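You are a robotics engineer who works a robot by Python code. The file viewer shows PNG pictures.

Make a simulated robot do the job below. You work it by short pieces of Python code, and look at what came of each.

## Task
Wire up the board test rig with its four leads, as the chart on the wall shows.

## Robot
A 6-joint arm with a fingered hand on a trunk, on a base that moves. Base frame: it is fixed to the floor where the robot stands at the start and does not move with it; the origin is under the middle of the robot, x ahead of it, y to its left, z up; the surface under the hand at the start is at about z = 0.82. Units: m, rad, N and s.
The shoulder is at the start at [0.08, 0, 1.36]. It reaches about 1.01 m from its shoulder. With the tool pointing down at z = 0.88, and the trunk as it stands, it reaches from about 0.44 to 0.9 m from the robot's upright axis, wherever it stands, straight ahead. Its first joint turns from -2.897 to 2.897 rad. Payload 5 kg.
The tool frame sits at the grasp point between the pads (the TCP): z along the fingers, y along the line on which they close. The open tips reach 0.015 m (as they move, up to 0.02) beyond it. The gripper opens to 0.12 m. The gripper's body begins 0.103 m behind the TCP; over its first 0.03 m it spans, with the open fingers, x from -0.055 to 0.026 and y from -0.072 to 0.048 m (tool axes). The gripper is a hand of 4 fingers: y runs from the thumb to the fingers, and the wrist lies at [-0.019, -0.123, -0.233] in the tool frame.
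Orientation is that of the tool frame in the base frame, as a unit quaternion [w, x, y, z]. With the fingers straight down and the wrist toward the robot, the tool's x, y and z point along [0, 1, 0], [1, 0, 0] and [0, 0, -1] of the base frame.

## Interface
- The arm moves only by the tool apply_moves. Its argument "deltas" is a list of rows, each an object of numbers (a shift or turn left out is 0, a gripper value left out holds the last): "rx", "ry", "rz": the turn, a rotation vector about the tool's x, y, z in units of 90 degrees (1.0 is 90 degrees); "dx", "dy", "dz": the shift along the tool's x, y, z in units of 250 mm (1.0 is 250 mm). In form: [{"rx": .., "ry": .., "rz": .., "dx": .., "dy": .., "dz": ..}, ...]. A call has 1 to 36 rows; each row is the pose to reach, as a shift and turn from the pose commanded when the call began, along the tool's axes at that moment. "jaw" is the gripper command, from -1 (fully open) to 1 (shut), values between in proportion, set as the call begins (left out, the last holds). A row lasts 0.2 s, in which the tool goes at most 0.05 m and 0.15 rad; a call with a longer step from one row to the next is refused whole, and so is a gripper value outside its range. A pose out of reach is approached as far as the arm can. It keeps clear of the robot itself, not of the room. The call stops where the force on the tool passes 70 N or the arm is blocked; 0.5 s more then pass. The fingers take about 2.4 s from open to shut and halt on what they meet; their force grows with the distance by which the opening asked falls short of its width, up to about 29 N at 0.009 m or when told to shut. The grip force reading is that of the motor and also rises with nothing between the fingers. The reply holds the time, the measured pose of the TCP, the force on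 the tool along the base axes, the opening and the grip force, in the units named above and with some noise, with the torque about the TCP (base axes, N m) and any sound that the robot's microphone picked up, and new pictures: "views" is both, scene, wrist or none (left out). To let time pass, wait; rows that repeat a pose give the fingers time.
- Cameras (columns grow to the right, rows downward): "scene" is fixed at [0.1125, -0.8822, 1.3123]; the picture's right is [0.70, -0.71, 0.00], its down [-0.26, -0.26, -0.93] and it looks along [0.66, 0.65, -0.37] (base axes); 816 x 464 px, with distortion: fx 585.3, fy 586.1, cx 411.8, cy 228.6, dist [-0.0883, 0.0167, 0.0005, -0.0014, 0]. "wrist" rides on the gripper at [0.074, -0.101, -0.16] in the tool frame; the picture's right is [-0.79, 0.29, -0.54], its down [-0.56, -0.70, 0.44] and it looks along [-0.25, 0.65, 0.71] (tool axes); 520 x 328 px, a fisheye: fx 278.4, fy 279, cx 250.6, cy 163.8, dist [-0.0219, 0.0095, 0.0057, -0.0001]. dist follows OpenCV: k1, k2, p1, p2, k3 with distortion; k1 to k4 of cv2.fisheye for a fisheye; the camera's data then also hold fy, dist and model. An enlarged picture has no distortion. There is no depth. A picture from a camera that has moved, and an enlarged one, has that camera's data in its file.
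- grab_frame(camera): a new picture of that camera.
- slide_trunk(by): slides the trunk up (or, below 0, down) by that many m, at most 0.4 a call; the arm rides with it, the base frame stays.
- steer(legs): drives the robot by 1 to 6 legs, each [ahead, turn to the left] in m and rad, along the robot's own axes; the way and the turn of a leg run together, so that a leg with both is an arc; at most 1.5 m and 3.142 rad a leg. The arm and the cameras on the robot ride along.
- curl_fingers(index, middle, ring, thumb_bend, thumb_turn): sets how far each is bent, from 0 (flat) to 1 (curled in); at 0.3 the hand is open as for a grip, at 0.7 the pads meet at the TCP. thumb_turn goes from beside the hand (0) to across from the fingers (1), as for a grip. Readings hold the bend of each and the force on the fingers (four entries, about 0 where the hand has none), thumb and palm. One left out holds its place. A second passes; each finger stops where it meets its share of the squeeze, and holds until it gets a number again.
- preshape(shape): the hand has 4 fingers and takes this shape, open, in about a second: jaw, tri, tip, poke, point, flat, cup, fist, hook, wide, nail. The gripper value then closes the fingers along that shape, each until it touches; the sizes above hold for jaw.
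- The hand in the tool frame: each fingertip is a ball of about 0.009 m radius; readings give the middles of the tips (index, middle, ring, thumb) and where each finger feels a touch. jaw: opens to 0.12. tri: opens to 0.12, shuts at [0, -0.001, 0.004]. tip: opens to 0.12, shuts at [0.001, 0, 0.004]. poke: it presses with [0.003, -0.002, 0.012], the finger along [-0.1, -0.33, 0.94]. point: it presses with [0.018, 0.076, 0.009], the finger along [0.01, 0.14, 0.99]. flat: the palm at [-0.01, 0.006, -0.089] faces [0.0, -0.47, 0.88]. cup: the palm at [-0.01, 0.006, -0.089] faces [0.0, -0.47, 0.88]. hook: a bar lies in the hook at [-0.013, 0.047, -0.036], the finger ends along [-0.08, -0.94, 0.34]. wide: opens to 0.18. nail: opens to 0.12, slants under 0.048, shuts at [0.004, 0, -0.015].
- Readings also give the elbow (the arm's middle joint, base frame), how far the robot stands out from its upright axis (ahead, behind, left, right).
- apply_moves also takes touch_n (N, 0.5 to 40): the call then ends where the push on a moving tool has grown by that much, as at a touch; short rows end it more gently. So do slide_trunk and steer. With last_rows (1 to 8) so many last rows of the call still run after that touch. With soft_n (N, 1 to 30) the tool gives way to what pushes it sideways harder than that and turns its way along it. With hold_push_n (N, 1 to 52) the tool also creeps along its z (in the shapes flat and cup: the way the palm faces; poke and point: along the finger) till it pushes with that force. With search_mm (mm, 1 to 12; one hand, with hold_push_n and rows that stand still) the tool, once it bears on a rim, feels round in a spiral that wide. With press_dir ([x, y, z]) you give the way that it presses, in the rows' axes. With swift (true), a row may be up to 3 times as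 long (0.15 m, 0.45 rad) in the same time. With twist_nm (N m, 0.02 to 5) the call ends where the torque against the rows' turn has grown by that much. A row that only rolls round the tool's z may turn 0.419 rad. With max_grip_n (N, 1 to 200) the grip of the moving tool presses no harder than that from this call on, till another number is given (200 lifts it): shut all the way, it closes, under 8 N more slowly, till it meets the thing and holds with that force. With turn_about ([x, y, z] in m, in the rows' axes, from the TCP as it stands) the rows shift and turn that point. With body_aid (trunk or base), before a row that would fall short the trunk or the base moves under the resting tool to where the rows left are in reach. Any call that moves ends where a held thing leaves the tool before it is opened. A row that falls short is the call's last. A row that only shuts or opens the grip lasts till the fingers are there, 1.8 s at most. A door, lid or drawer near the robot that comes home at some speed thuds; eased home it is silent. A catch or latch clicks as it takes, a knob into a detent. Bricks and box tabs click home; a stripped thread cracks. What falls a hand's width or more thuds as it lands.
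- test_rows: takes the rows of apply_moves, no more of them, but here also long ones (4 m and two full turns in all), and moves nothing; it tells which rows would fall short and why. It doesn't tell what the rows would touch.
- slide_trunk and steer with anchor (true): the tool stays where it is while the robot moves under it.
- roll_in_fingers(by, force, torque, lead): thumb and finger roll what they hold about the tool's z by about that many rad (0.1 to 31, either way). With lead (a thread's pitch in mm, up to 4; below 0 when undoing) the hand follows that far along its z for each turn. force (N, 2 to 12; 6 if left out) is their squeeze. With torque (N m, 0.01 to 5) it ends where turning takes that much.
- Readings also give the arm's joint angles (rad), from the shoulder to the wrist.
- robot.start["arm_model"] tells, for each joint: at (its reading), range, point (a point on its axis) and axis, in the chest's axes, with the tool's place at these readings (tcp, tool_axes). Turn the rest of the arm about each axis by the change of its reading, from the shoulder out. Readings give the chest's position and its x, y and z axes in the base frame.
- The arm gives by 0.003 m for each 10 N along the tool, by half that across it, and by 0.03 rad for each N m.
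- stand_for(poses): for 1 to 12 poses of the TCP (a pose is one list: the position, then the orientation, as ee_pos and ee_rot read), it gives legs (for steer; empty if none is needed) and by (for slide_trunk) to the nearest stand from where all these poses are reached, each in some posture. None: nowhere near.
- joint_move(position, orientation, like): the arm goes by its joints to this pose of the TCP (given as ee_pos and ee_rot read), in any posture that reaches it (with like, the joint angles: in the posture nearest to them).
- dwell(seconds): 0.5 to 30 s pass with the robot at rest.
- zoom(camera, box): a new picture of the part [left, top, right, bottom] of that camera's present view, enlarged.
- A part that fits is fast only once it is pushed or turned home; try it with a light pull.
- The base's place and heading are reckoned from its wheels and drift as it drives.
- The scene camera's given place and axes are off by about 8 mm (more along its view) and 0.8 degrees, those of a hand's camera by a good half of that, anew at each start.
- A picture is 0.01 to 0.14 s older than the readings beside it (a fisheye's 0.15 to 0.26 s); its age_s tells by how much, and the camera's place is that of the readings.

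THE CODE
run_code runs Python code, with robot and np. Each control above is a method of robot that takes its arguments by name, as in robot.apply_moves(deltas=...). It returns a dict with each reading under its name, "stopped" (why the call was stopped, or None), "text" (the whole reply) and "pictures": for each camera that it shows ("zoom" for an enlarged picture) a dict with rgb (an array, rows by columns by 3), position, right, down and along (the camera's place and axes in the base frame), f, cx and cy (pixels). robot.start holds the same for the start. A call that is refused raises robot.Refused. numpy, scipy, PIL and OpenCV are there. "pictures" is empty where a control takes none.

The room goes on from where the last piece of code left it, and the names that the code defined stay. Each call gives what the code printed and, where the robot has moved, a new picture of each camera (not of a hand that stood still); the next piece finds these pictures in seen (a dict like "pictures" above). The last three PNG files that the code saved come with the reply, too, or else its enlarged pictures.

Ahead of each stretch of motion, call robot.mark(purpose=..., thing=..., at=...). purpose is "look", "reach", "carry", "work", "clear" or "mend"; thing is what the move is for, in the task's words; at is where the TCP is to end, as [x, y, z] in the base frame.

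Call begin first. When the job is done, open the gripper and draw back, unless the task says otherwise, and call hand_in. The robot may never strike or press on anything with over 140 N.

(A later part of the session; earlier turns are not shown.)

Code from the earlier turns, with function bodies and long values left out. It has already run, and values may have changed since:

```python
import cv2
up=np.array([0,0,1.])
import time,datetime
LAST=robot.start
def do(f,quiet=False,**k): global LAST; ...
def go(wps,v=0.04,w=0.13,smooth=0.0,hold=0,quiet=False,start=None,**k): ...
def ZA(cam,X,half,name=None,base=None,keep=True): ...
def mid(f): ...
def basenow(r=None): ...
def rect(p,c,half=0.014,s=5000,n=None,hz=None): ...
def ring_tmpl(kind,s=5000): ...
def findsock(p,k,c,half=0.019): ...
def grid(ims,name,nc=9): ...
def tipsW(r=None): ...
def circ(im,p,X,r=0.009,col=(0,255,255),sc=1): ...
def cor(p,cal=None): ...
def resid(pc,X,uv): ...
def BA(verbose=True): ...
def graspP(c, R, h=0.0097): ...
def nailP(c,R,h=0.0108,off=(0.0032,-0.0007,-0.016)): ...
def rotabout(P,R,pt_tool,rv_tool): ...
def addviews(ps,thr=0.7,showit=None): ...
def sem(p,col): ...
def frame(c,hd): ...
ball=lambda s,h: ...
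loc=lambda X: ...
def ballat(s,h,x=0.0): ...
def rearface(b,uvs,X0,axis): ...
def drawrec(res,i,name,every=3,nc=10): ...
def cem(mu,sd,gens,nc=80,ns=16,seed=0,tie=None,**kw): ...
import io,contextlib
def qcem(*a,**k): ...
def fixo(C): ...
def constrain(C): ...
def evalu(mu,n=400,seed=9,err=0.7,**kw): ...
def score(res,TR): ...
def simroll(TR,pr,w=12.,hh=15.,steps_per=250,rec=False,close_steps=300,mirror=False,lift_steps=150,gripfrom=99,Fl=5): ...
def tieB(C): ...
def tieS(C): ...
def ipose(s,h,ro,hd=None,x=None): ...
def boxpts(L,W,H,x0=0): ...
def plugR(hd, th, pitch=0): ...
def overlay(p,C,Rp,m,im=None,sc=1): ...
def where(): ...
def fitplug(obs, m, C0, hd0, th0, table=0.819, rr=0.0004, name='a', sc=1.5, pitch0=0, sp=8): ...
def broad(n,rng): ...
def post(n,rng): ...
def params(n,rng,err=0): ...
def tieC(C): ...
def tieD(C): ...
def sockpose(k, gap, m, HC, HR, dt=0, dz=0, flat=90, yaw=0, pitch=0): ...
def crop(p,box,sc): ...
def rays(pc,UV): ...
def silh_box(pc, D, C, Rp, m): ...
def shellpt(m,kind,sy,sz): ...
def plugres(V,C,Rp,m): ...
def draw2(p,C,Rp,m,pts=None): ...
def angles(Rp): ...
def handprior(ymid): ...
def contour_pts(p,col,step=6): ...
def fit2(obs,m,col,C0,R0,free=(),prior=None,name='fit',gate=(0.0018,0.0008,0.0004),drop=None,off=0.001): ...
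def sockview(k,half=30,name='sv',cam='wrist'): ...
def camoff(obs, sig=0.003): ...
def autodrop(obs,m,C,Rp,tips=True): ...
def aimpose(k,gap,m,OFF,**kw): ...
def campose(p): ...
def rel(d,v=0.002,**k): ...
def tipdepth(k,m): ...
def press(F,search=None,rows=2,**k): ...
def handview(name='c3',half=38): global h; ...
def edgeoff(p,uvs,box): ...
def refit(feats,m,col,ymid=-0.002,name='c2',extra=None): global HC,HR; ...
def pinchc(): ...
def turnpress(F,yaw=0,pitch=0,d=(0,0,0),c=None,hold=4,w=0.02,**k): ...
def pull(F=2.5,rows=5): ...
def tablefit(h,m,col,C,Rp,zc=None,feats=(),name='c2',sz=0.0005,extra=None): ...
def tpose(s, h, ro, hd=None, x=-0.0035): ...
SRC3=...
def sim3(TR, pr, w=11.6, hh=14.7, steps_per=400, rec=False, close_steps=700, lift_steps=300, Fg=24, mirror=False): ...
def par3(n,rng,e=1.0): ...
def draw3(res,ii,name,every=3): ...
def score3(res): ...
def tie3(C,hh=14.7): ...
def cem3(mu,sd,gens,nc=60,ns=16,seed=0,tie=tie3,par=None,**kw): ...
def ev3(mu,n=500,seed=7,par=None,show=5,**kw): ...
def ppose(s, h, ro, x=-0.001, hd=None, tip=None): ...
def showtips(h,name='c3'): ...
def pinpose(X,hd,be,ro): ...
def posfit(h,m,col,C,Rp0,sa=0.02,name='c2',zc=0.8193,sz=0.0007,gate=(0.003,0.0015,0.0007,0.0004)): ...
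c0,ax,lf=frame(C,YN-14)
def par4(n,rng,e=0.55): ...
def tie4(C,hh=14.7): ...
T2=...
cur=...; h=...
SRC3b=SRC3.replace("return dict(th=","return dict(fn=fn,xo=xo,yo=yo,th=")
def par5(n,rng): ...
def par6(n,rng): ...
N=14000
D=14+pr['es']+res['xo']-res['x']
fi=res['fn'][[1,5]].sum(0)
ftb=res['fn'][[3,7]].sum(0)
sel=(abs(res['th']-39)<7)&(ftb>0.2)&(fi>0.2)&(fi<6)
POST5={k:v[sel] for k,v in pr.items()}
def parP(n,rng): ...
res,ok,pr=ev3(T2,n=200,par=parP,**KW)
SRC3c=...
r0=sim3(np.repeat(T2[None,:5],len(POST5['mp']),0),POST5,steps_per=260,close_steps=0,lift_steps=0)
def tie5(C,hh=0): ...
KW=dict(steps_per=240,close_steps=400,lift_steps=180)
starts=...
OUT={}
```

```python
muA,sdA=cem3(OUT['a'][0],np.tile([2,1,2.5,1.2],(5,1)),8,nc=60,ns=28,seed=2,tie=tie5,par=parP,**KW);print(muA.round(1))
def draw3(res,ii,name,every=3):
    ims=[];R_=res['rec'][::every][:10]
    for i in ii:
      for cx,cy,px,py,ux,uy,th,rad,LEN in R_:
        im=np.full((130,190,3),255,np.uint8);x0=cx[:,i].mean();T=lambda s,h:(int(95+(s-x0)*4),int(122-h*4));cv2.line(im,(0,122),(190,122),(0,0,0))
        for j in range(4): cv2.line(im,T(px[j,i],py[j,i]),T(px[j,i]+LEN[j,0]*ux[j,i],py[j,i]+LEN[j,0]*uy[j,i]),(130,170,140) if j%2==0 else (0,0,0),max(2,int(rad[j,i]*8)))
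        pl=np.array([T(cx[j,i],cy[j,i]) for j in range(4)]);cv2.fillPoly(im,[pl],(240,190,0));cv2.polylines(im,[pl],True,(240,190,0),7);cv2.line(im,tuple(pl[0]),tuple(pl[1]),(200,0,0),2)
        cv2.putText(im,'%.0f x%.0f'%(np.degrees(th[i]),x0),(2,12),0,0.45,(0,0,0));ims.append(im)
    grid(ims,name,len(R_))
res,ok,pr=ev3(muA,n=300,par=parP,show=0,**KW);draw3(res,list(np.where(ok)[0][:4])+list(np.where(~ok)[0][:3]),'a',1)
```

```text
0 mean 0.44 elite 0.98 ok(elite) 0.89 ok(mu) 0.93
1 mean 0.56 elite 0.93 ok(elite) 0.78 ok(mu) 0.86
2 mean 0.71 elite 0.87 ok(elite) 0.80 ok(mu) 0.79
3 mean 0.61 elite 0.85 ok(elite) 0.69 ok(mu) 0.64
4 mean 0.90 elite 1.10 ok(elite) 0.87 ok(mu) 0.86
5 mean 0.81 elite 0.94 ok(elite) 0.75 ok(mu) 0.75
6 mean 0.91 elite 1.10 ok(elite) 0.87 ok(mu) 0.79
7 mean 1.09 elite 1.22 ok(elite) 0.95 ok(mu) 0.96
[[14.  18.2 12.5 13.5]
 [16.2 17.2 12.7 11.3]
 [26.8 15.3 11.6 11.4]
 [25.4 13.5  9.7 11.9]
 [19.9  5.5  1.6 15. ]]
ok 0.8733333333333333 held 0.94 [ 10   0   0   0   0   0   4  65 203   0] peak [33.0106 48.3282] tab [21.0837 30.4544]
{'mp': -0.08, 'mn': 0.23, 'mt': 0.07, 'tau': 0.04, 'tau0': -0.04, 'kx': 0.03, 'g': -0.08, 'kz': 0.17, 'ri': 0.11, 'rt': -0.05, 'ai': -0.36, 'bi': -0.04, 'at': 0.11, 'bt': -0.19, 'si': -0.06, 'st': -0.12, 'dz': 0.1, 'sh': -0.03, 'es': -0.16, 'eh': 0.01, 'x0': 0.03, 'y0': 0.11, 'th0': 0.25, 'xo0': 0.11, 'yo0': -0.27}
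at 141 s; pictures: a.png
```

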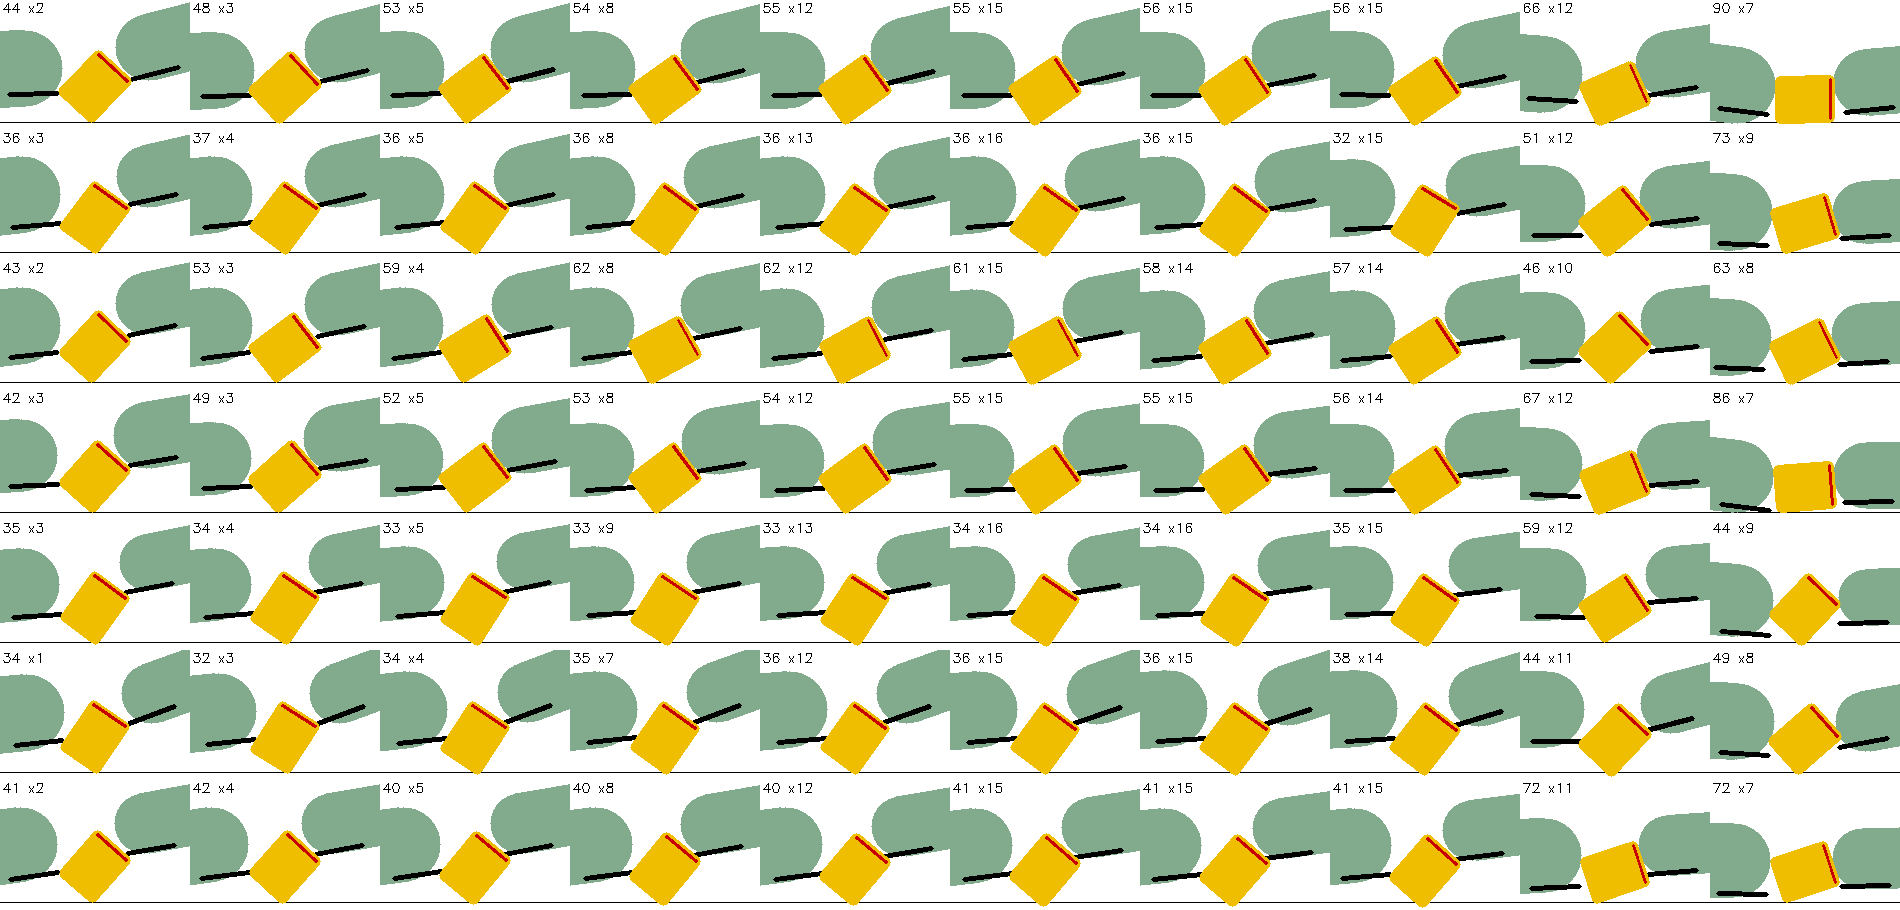

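```python
SRC3d=SRC3c.replace("init=None)","gripfrom=99,Fl=10)").replace("D0=o+18;th1=th\n","D0=o+18;th1=th\n            if j>=gripfrom: sq=np.minimum(fn[[0,1,4,5]].sum(0),fn[[2,3,6,7]].sum(0));cl=np.minimum(cl+(f32(0.02)*(1-sq/Fl)).clip(-0.03,0.02),D0-16)\n")
exec(SRC3d)
def tie6(C,hh=0):
    C[:,0]=T2[4];C[:,:,2]=C[:,:,2].clip(-25,22);C[:,:,3]=13.5;C[:,:,1]=C[:,:,1].clip(5,30);C[:,1]=T2[4];return C
for Fl in (8,16):
  for k,T in dict(a=[T2[4],T2[4],[22,15,10,13.5],[24,11,6,13.5],[24,6.5,1,13.5]]).items():
    f=io.StringIO();K2=dict(KW,gripfrom=0,Fl=Fl)
    with contextlib.redirect_stdout(f): OUT[k+str(Fl)]=cem3(np.array(T,float),np.tile([4,2,6,0],(5,1)),12,nc=72,ns=18,seed=1,tie=tie6,par=parP,**K2)
    print(k,Fl,f.getvalue().strip().split('\n')[-1]);m_=OUT[k+str(Fl)][0];print(m_.round(1))
    res,ok,pr=ev3(m_,n=300,par=parP,show=0,**K2)
draw3(res,list(np.where(ok)[0][:4])+list(np.where(~ok)[0][:3]),'a',1)
```

```text
a 8 11 mean 0.73 elite 0.95 ok(elite) 0.75 ok(mu) 0.61
[[14.  18.2 12.5 13.5]
 [14.  18.2 12.5 13.5]
 [23.  15.   9.4 13.5]
 [20.2  5.1  5.1 13.5]
 [19.4  5.2  0.3 13.5]]
ok 0.5933333333333334 held 0.7533333333333333 [ 20   0   0   0   0   0   1  72 133   0] peak [34.9311 41.7097] tab [18.771  39.0805]
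{'mp': -0.33, 'mn': 0.3, 'mt': 0.02, 'tau': -0.01, 'tau0': 0.04, 'kx': -0.02, 'g': -0.03, 'kz': 0.34, 'ri': 0.22, 'rt': -0.08, 'ai': -0.37, 'bi': -0.03, 'at': 0.11, 'bt': -0.16, 'si': -0.1, 'st': -0.07, 'dz': 0.21, 'sh': 0.1, 'es': -0.13, 'eh': 0.09, 'x0': 0.04, 'y0': 0.04, 'th0': 0.24, 'xo0': -0.08, 'yo0': -0.36}
a 16 11 mean 0.03 elite 0.12 ok(elite) 0.12 ok(mu) 0.06
[[14.  18.2 12.5 13.5]
 [14.  18.2 12.5 13.5]
 [21.3 17.2  5.  13.5]
 [23.4 14.3 -5.  13.5]
 [23.6 13.1 -9.8 13.5]]
ok 0.07333333333333333 held 0.43333333333333335 [ 5  6  0  0  2 12 56 30 19  0] peak [32.1654 35.1743] tab [0.     9.3534]
{'mp': 0.07, 'mn': -0.22, 'mt': 0.1, 'tau': -0.1, 'tau0': -0.05, 'kx': 0.0, 'g': -0.06, 'kz': -0.12, 'ri': -0.07, 'rt': 0.1, 'ai': 0.06, 'bi': 0.26, 'at': -0.27, 'bt': 0.09, 'si': -0.14, 'st': 0.13, 'dz': 0.04, 'sh': 0.04, 'es': -0.16, 'eh': -0.07, 'x0': -0.12, 'y0': 0.08, 'th0': 0.2, 'xo0': 0.12, 'yo0': 0.16}
at 141 s; pictures: a.png
```

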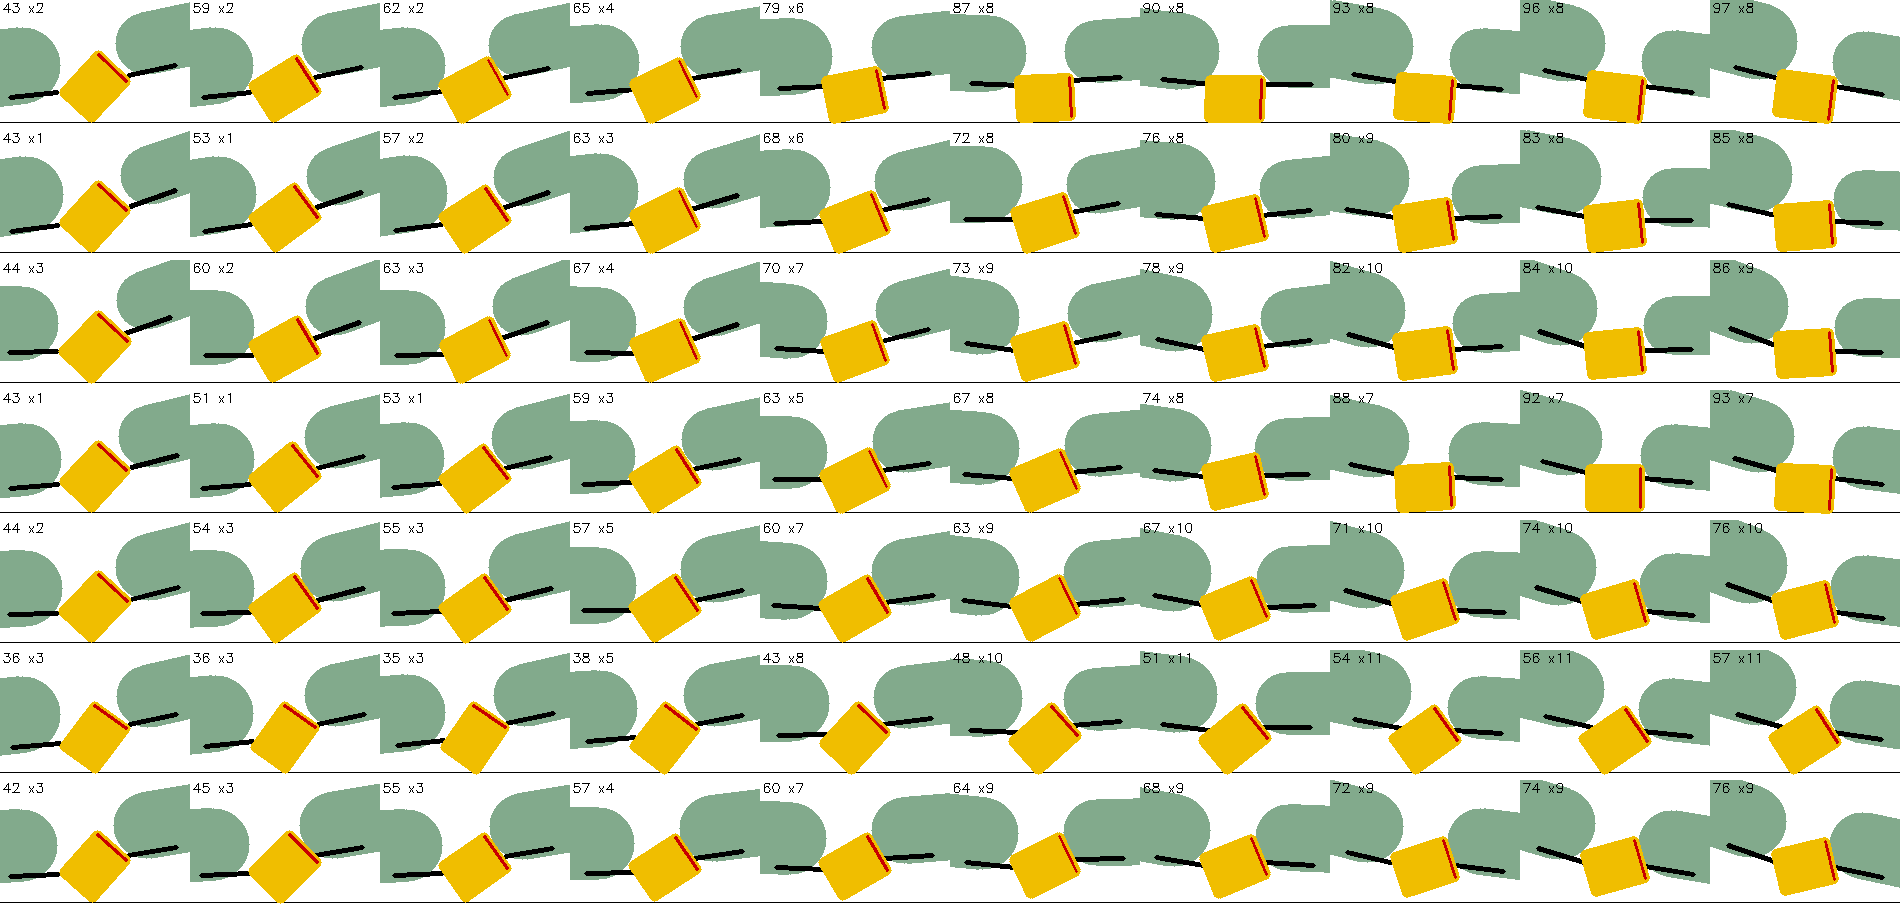

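```python
N=16000;pr=par6(N,np.random.default_rng(13));pr['es']=np.random.default_rng(1).normal(1.2,0.8,N)
r0=sim3(np.repeat(T2[None,:5],N,0),pr,steps_per=260,close_steps=0,lift_steps=0)
ro=np.radians(12.5);tx=14+pr['es']+r0['xo']-pr['ai']*np.cos(ro)+pr['bi']*np.sin(ro);ty=18.2+pr['eh']+r0['yo']-pr['ai']*np.sin(ro)-pr['bi']*np.cos(ro)
th=np.radians(r0['th']);dep=7.35-((tx-r0['x'])*np.sin(th)+(ty-r0['y'])*np.cos(th))
fi=r0['fn'][[1,5]].sum(0);ftb=r0['fn'][[3,7]].sum(0)
s0=(abs(r0['th']-38)<7)&(ftb>0.15)&(fi>0.15)&(fi<6);print(s0.sum(),np.histogram(dep[s0],bins=np.arange(-0.5,3,0.25))[0])
sel=s0&(dep>0.55)&(dep<2);print(sel.sum(),np.percentile(r0['th'][sel],[10,50,90]))
POST5={k:v[sel] for k,v in pr.items()};POST5.update(x0=r0['x'][sel],y0=r0['y'][sel],th0=r0['th'][sel],xo0=r0['xo'][sel],yo0=r0['yo'][sel])
print({k:(np.percentile(v,[10,50,90]).round(2)) for k,v in POST5.items()})
res,ok,pr=ev3(muA,n=200,par=parP,show=0,**KW)
res,ok,pr=ev3(OUT['a8'][0],n=200,par=parP,show=0,gripfrom=0,Fl=8,**KW);draw3(res,list(np.where(ok)[0][:3])+list(np.where(~ok)[0][:4]),'a',1)
```

```text
707 [  0   0 625  77   4   1   0   0   0   0   0   0   0]
3 [35.7201 36.9971 39.8102]
{'mp': array([1.13, 1.27, 1.29]), 'mn': array([0.26, 0.37, 0.51]), 'mt': array([0.26, 0.26, 0.28]), 'tau': array([11.76, 12.63, 15.19]), 'tau0': array([-0.98,  0.75,  0.97]), 'kx': array([0., 0., 0.]), 'g': array([0.41, 0.58, 0.58]), 'kz': array([4.39, 6.45, 7.28]), 'ri': array([7.55, 7.97, 8.03]), 'rt': array([9.26, 9.37, 9.47]), 'ai': array([5.99, 6.35, 6.48]), 'bi': array([6.61, 7.22, 7.31]), 'at': array([7.05, 7.92, 7.97]), 'bt': array([8.1 , 8.63, 9.27]), 'si': array([84.8 , 85.02, 91.44]), 'st': array([79.4 , 80.26, 80.57]), 'dz': array([0.97, 1.44, 2.03]), 'sh': array([0.28, 0.28, 0.41]), 'es': array([0.79, 1.07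, 1.44]), 'eh': array([-0.12,  0.06,  0.14]), 'x0': array([1.07, 1.85, 1.98]), 'y0': array([8.91, 8.92, 8.97]), 'th0': array([35.72, 37.  , 39.81]), 'xo0': array([-0.06, -0.02, -0.  ]), 'yo0': array([0.22, 0.25, 0.78])}
ok 0.38 held 1.0 [124   0   0   0   0   0   0   0  76   0] peak [ 3.3985 41.1127] tab [22.1935 29.4295]
{'mp': -0.99, 'mn': -0.84, 'mt': 1.0, 'tau': 0.97, 'tau0': -1.0, 'kx': 1.0, 'g': 0.49, 'kz': 0.23, 'ri': 0.39, 'rt': -0.89, 'ai': -0.97, 'bi': -0.99, 'at': 0.5, 'bt': 0.9, 'si': 1.0, 'st': 0.24, 'dz': -0.84, 'sh': -0.55, 'es': -0.06, 'eh': 0.19, 'x0': 0.43, 'y0': 0.99, 'th0': -0.77, 'xo0': 0.79, 'yo0': -0.46}
ok 0.325 held 1.0 [ 59   0   0   0   0   0   0 141   0   0] peak [45.4726 46.7438] tab [13.4981 24.7492]
{'mp': 0.45, 'mn': 0.91, 'mt': -0.57, 'tau': -0.72, 'tau0': 0.62, 'kx': -0.48, 'g': 0.46, 'kz': 0.69, 'ri': 0.56, 'rt': 0.87, 'ai': 0.72, 'bi': 0.45, 'at': -1.0, 'bt': -0.85, 'si': -0.57, 'st': 0.68, 'dz': 0.01, 'sh': 1.0, 'es': -0.81, 'eh': 0.72, 'x0': -0.99, 'y0': -0.4, 'th0': 0.95, 'xo0': 0.08, 'yo0': -0.49}
at 141 s; pictures: a.png
```

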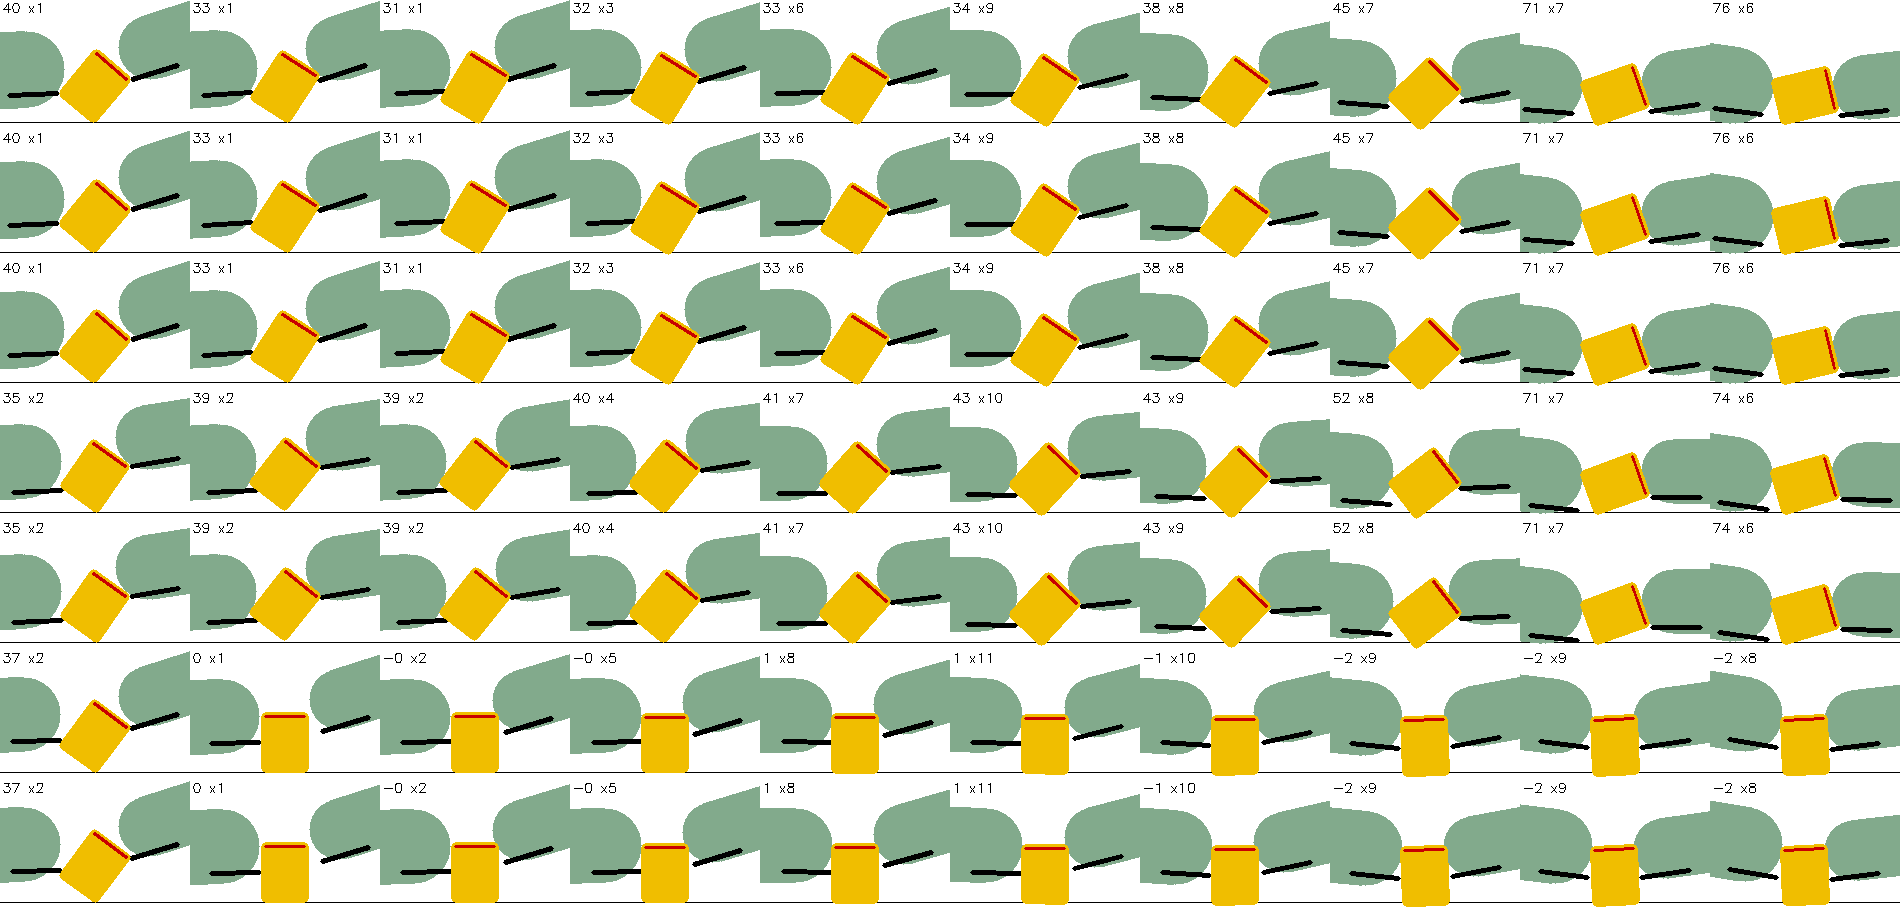

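```python
def look(dx=0.0,half=40,name='c3'):
    global h
    h=crop(ZA('wrist',pinchc()-up*0.006+ax*0.005,half),(0,0,520,520),1.7);showtips(h,name);print(LAST['finger forces'],LAST['fingertips'][::3],LAST.get('touch'))
do(robot.apply_moves,deltas=[{}]*3,jaw=1,max_grip_n=2);look()
```

```text
t 141.4 stop None rig [ 0.7885 -0.3263  0.822 ] F(rig) [0.6 0.4 0. ] M [0.0, 0.01, -0.02] open 0.011 grip 2.1 q [0.536, 0.702, 0.0, 1.131, -0.853, -1.595, 1.398]
   > mean force: [0.26, 0.09, 0.62]
   > touch: [[0.0036, 0.0085, -0.009], -, -, [0.0028, -0.0103, -0.0081]]
   > joints allow a turn about the tool's z of: [0.698, -3.142]
tip x,s,h [ -0.4 -12.5  18.8]
tip x,s,h [-1.9 18.4 12.6]
[1.5, 0.1, 0.1, 0.0, 1.7, 0.0] [[0.0049, 0.0149, -0.0145], [0.0036, -0.0166, -0.0155]] [[0.0036, 0.0085, -0.009], None, None, [0.0028, -0.0103, -0.0081]]
at 141 s; pictures: scene, wrist, c3.png
```

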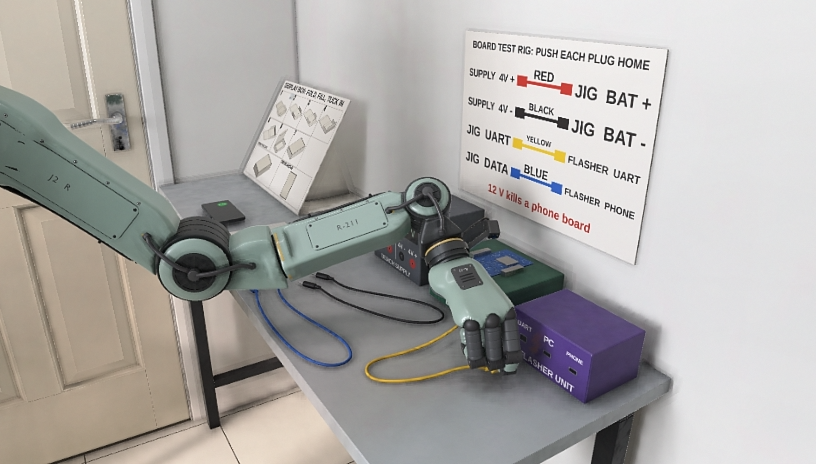

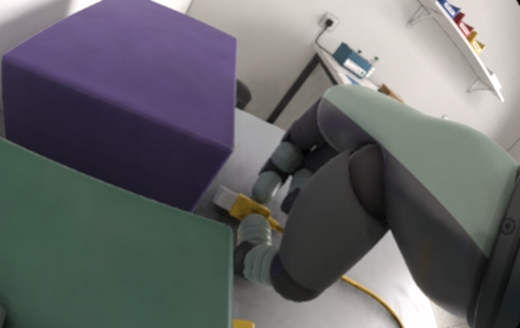

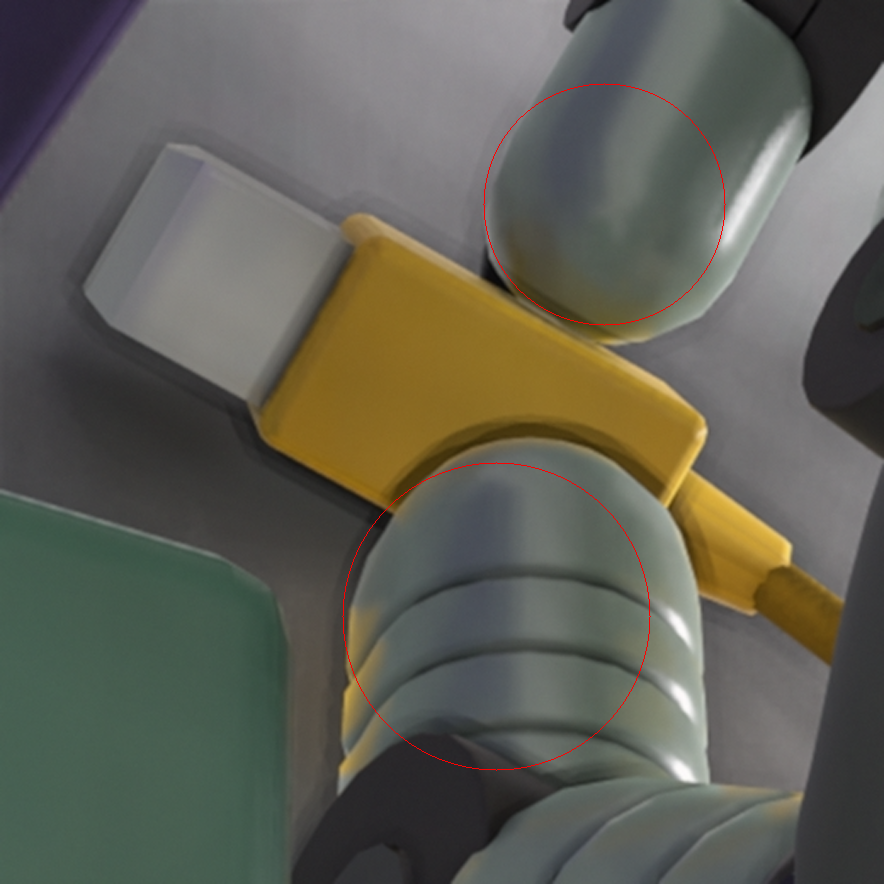

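```python
SRC3e=SRC3d.replace("gripfrom=99,","gripfrom=99,gripto=99,").replace("if j>=gripfrom:","if gripfrom<=j<gripto:").replace("return dict(fn=fn,","return dict(cl=cl,fn=fn,").replace("th=np.radians(th)\n","th=np.radians(th);cl=pr['cl0'].copy() if 'cl0' in pr else cl\n")
exec(SRC3e)
rng=np.random.default_rng(3);N=2500;pr=par6(N,rng);U=lambda a,b:rng.uniform(a,b,N)
pr.update(mt=U(0.2,0.4),ri=U(7.6,8.6),ai=U(6.3,7.3),bi=U(6.5,7.3),at=U(7,7.8),bt=U(8.3,9.7),rt=U(9.1,9.8),dz=U(0.8,1.6),es=0*U(0,1),eh=rng.normal(-0.8,0.6,N),x0=U(1.2,1.3),y0=U(8.9,9),th0=U(36,41),xo0=0*U(0,1),yo0=0*U(0,1),cl0=U(0,0.1),g=U(0.05,0.06))
pr['tau']*=0.1;pr['tau0']*=0.1
r0=sim3(np.repeat(np.array([T2[4],T2[4]])[None],N,0),pr,steps_per=500,close_steps=0,lift_steps=0,gripfrom=0,Fl=7)
f=r0['fn'];sel=(abs(r0['th']-38)<6)&(f[[0,4]].sum(0)>1)&(f[[2,6]].sum(0)>0.5);print(sel.sum(),np.percentile(r0['cl'][sel],[10,50,90]),np.histogram(r0['th'],bins=np.arange(-10,100,10))[0])
pr['tau']*=10;pr['tau0']*=10;pr['g']=U(0.35,0.6)
POST5={k:v[sel] for k,v in pr.items()};POST5.update(x0=r0['x'][sel],y0=r0['y'][sel],th0=r0['th'][sel],xo0=r0['xo'][sel],yo0=r0['yo'][sel],cl0=r0['cl'][sel])
def tie7(C,hh=0):
    C[:,0]=T2[4];C[:,:,2]=C[:,:,2].clip(-12,22);C[:,1,3]=13.5;C[:,2,:3]=C[:,1,:3];C[:,2,3]=C[:,2,3].clip(13.5,19);C[:,3:,3]=C[:,2:3,3];C[:,:,1]=C[:,:,1].clip(4,30);return C
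K2=dict(KW,gripfrom=0,gripto=1,Fl=7,steps_per=260)
T=np.array([T2[4],[17,12,-2,13.5],[17,12,-2,16.5],[16,9,0,16.5],[15,5.5,1,16.5]])
mu7,sd7=cem3(T,np.tile([2.5,1.3,4,1.2],(5,1)),10,nc=66,ns=24,seed=1,tie=tie7,par=parP,**K2);print(mu7.round(1),sd7.round(1))
res,ok,pr=ev3(mu7,n=300,par=parP,show=0,**K2);draw3(res,list(np.where(ok)[0][:3])+list(np.where(~ok)[0][:4]),'a',1)
```

```text
2114 [0.4871 0.9263 1.4186] [  10   12   15   57 1733  558   70   36    4    0]
0 mean 0.21 elite 0.89 ok(elite) 0.65 ok(mu) 0.96
1 mean 0.32 elite 1.02 ok(elite) 0.73 ok(mu) 0.88
2 mean 0.57 elite 1.16 ok(elite) 0.84 ok(mu) 0.83
3 mean 0.69 elite 1.20 ok(elite) 0.88 ok(mu) 0.75
4 mean 0.96 elite 1.37 ok(elite) 0.98 ok(mu) 0.96
5 mean 0.89 elite 1.16 ok(elite) 0.82 ok(mu) 0.88
6 mean 1.09 elite 1.31 ok(elite) 0.94 ok(mu) 0.96
7 mean 1.21 elite 1.32 ok(elite) 0.95 ok(mu) 0.96
8 mean 1.24 elite 1.34 ok(elite) 0.97 ok(mu) 0.92
9 mean 1.24 elite 1.35 ok(elite) 0.97 ok(mu) 1.00
[[14.  18.2 12.5 13.5]
 [14.2 12.2 -1.1 13.5]
 [14.2 12.2 -1.1 16.4]
 [14.4  8.3  2.5 16.4]
 [16.7  6.8  0.8 16.4]] [[0.1 0.  0.1 0. ]
 [0.8 0.5 1.5 0. ]
 [0.8 0.5 1.5 0.2]
 [0.7 0.5 0.8 0.2]
 [1.2 0.6 1.  0.2]]
ok 0.9 held 0.9833333333333333 [  0   0   0   0   0   0   6  99 190   0] peak [17.6156 20.7201] tab [18.3031 28.643 ]
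{'mp': -0.04, 'mn': -0.02, 'mt': -0.06, 'tau': -0.0, 'tau0': -0.02, 'kx': 0.01, 'g': -0.06, 'kz': 0.23, 'ri': 0.15, 'rt': -0.05, 'ai': -0.1, 'bi': 0.07, 'at': 0.05, 'bt': -0.17, 'si': -0.13, 'st': -0.17, 'dz': 0.11, 'sh': 0.02, 'es': nan, 'eh': -0.04, 'x0': 0.13, 'y0': -0.27, 'th0': 0.37, 'xo0': -0.05, 'yo0': -0.2, 'cl0': -0.06}
at 141 s; pictures: a.png
```

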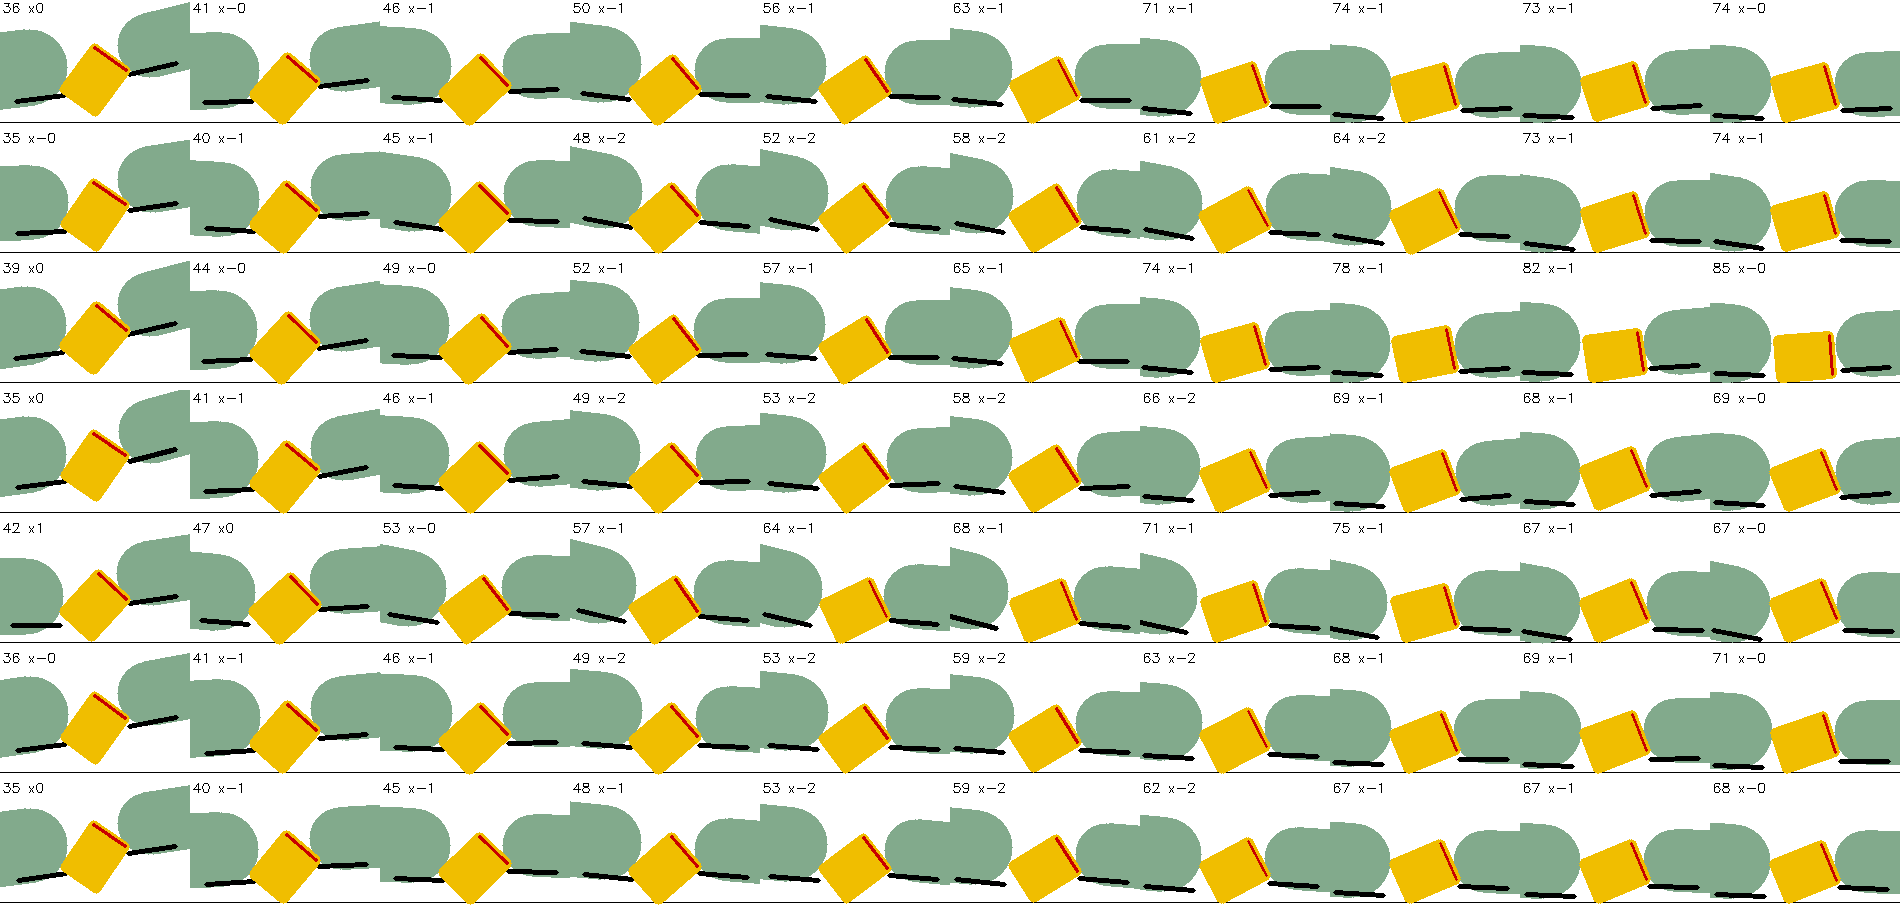

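```python
w1=ppose(14.2,12.0,-1.2)
go([w1],v=0.0015,w=0.035,start=cur);cur=w1;look()
```

```text
t 143.4 stop None rig [ 0.7897 -0.324   0.8206] F(rig) [-0.9 -1.6  4.6] M [-0.02, 0.04, -0.01] open 0.0121 grip 2.0 q [0.611, 0.737, 0.0, 1.166, -0.607, -1.662, 1.344]
   > touch: [[0.0042, 0.0091, -0.0099], -, -, [0.0029, -0.0095, -0.0095]]
   > joints allow a turn about the tool's z of: [0.698, -2.793]
tip x,s,h [  0.3 -12.9  15.7]
tip x,s,h [-2.4 17.7 19.2]
[4.0, 0.1, 0.1, 0.1, 2.7, 0.0] [[0.0049, 0.0149, -0.0145], [0.0026, -0.0157, -0.0178]] [[0.0042, 0.0091, -0.0099], None, None, [0.0029, -0.0095, -0.0095]]
at 143 s; pictures: scene, wrist, c3.png
```

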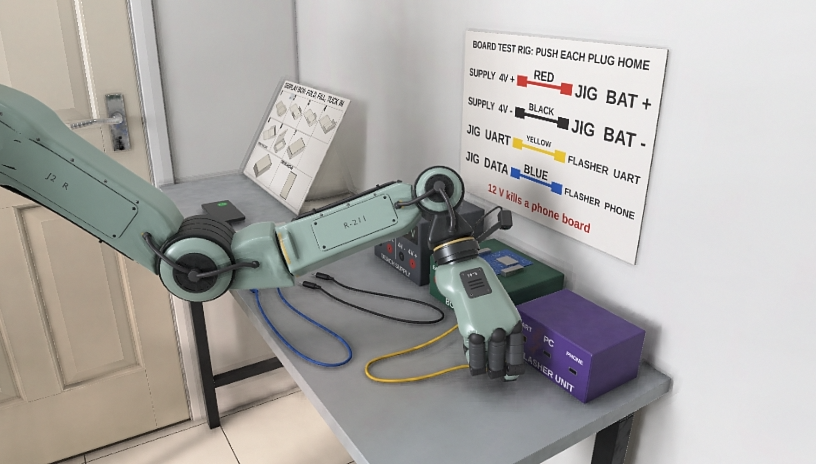

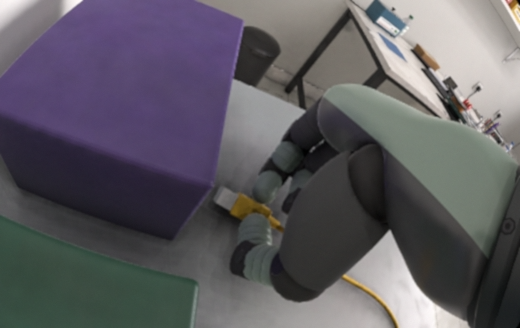

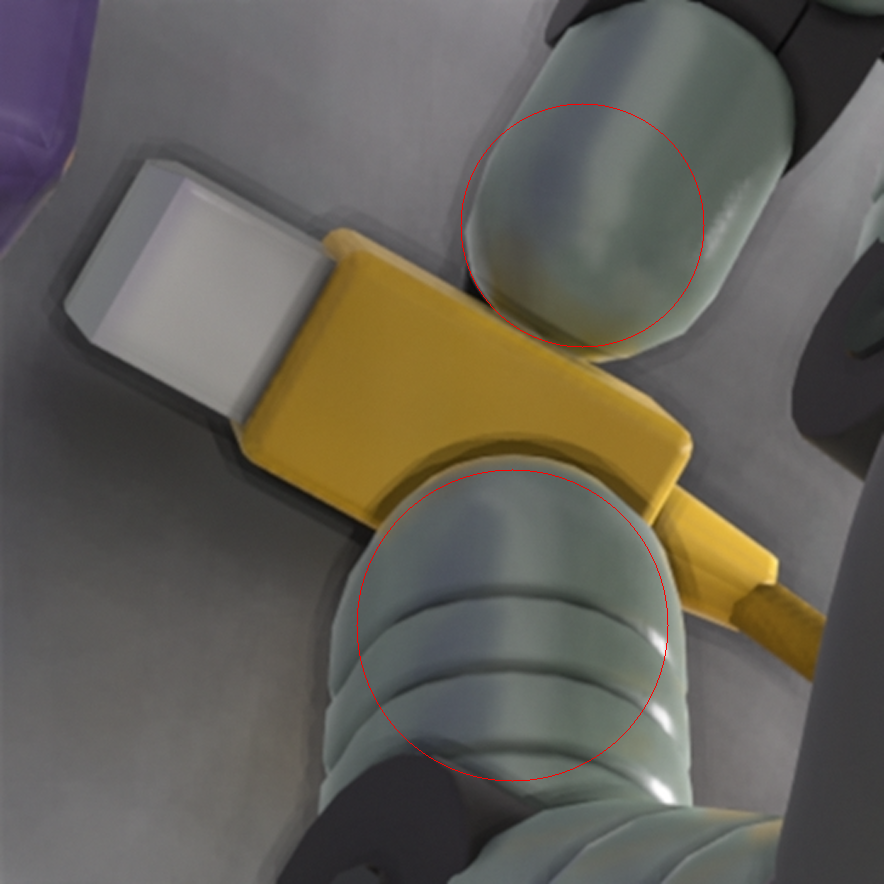

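```python
wps=[ppose(14.2,8.3,2.0),ppose(15,6.2,0.8)]
go(wps,v=0.0016,w=0.03,start=cur,jaw=0.752);cur=wps[-1];look()
```

```text
t 145.7 stop None rig [ 0.7883 -0.3251  0.8126] F(rig) [-0.   0.2  4.4] M [0.06, -0.01, 0.0] open 0.0155 grip 0.0 q [0.602, 0.726, 0.0, 1.154, -0.641, -1.639, 1.36]
   > touch: [-, -, -, [-0.0019, -0.0105, -0.007]]
   > joints allow a turn about the tool's z of: [0.698, -2.793]
tip x,s,h [  1.  -15.7   9.1]
tip x,s,h [-2.1 18.8 11. ]
[0.0, 0.0, 0.1, 0.0, 2.5, 0.0] [[0.0053, 0.0171, -0.0146], [0.0025, -0.0173, -0.0174]] [None, None, None, [-0.0019, -0.0105, -0.007]]
at 146 s; pictures: scene, wrist, c3.png
```

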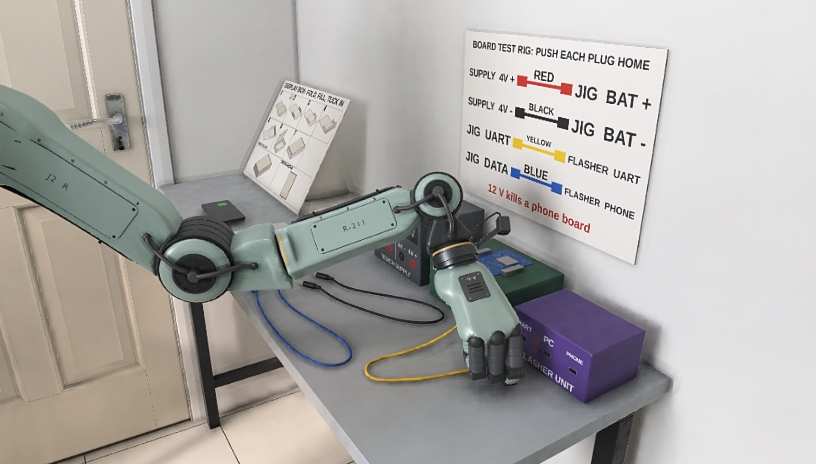

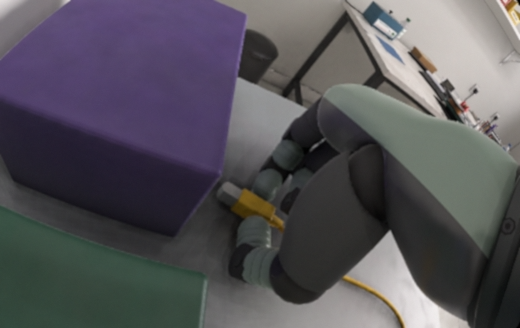

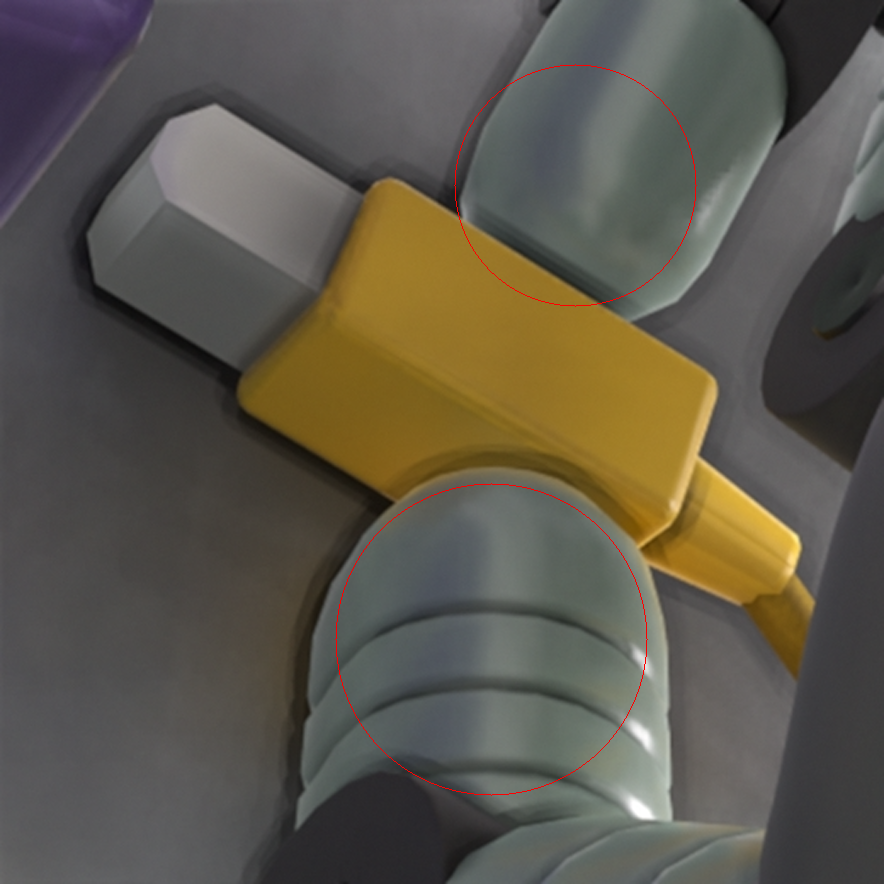

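```python
print(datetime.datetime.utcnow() if hasattr(datetime,'datetime') else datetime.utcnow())
def par7(n,rng,e=0.8):
    U=lambda a,b:rng.uniform(a,b,n)
    return dict(mp=U(0.8,1.4),mn=U(0.2,0.6),mt=U(0.2,0.42),tau=U(5,14),tau0=U(-2,2),kx=U(0,0.004),g=U(0.35,0.6),kz=U(6,12),
      ri=U(7.9,8.6),rt=U(9.2,9.8),ai=U(6.5,7.3),bi=U(6.6,7.2),at=U(7,7.8),bt=U(9,9.9),si=U(82,90),st=U(78,86),dz=U(1,2.4),sh=U(0.3,0.5),es=rng.normal(0,e,n),eh=rng.normal(0,0.35,n))
def tie8(C,hh=14.7):
    C[:,:,3]=C[:,:1,3].clip(11,26);C[:,0,0]=15;C[:,0,1:3]=C[:,1,1:3];C[:,1,0]=9;C[:,:,2]=C[:,:,2].clip(-10,25);C[:,:,1]=C[:,:,1].clip(4,30);return C
K2=dict(steps_per=260,close_steps=450,lift_steps=180)
T=np.array([[15,22,15,16],[9,22,15,16],[9.3,20.2,14,16],[14,19.3,13,16],[16,16,9,16],[17,12,5,16],[18,7,1,16]],float)
sd=np.tile([1.8,0.8,2,2.],(7,1));sd[2]=[0.6,0.6,1.5,0];sd[4:]=[3,1.5,3,0]
mu8,sd8=cem3(T,sd,14,nc=72,ns=18,seed=1,tie=tie8,par=par7,**K2);print(mu8.round(1),sd8.round(1))
res,ok,pr=ev3(mu8,n=400,par=par7,show=0,**K2);draw3(res,list(np.where(ok)[0][:3])+list(np.where(~ok)[0][:4]),'a',2)
```

```text
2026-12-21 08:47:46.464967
0 mean -0.11 elite 0.06 ok(elite) 0.15 ok(mu) 0.17
1 mean 0.02 elite 0.29 ok(elite) 0.31 ok(mu) 0.17
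2 mean 0.05 elite 0.35 ok(elite) 0.34 ok(mu) 0.17
3 mean 0.09 elite 0.44 ok(elite) 0.49 ok(mu) 0.17
4 mean 0.14 elite 0.44 ok(elite) 0.47 ok(mu) 0.28
5 mean 0.35 elite 0.64 ok(elite) 0.64 ok(mu) 0.67
6 mean 0.31 elite 0.67 ok(elite) 0.72 ok(mu) 0.56
7 mean 0.35 elite 0.69 ok(elite) 0.73 ok(mu) 0.67
8 mean 0.63 elite 0.96 ok(elite) 0.95 ok(mu) 0.78
9 mean 0.65 elite 0.91 ok(elite) 0.90 ok(mu) 0.72
10 mean 0.82 elite 0.97 ok(elite) 0.96 ok(mu) 0.89
11 mean 0.92 elite 1.04 ok(elite) 1.00 ok(mu) 1.00
12 mean 0.95 elite 1.04 ok(elite) 1.00 ok(mu) 1.00
13 mean 0.87 elite 1.04 ok(elite) 1.00 ok(mu) 1.00
[[15.  23.9  8.6 14.5]
 [ 9.  23.9  8.6 14.5]
 [ 7.5 20.4 14.5 14.5]
 [10.4 19.8 12.8 14.5]
 [ 8.5 15.8  5.5 14.5]
 [13.4 10.8  3.6 14.5]
 [15.3  7.6  1.5 14.5]] [[0.  0.3 1.3 0.3]
 [0.  0.3 1.3 0.3]
 [0.5 0.6 0.5 0.3]
 [1.3 0.5 0.8 0.3]
 [1.  0.6 1.1 0.3]
 [1.4 0.6 1.1 0.3]
 [2.6 0.7 0.9 0.3]]
ok 0.965 held 0.9875 [  8   0   0   0   0   0   0   1 386   0] peak [104.5365 120.7814] tab [ 9.0503 14.3246]
{'mp': -0.05, 'mn': -0.01, 'mt': 0.12, 'tau': 0.0, 'tau0': 0.03, 'kx': 0.04, 'g': -0.02, 'kz': 0.07, 'ri': -0.03, 'rt': 0.05, 'ai': 0.05, 'bi': -0.01, 'at': -0.0, 'bt': -0.1, 'si': -0.01, 'st': 0.05, 'dz': 0.04, 'sh': -0.04, 'es': -0.22, 'eh': 0.07}
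at 146 s; pictures: a.png
```

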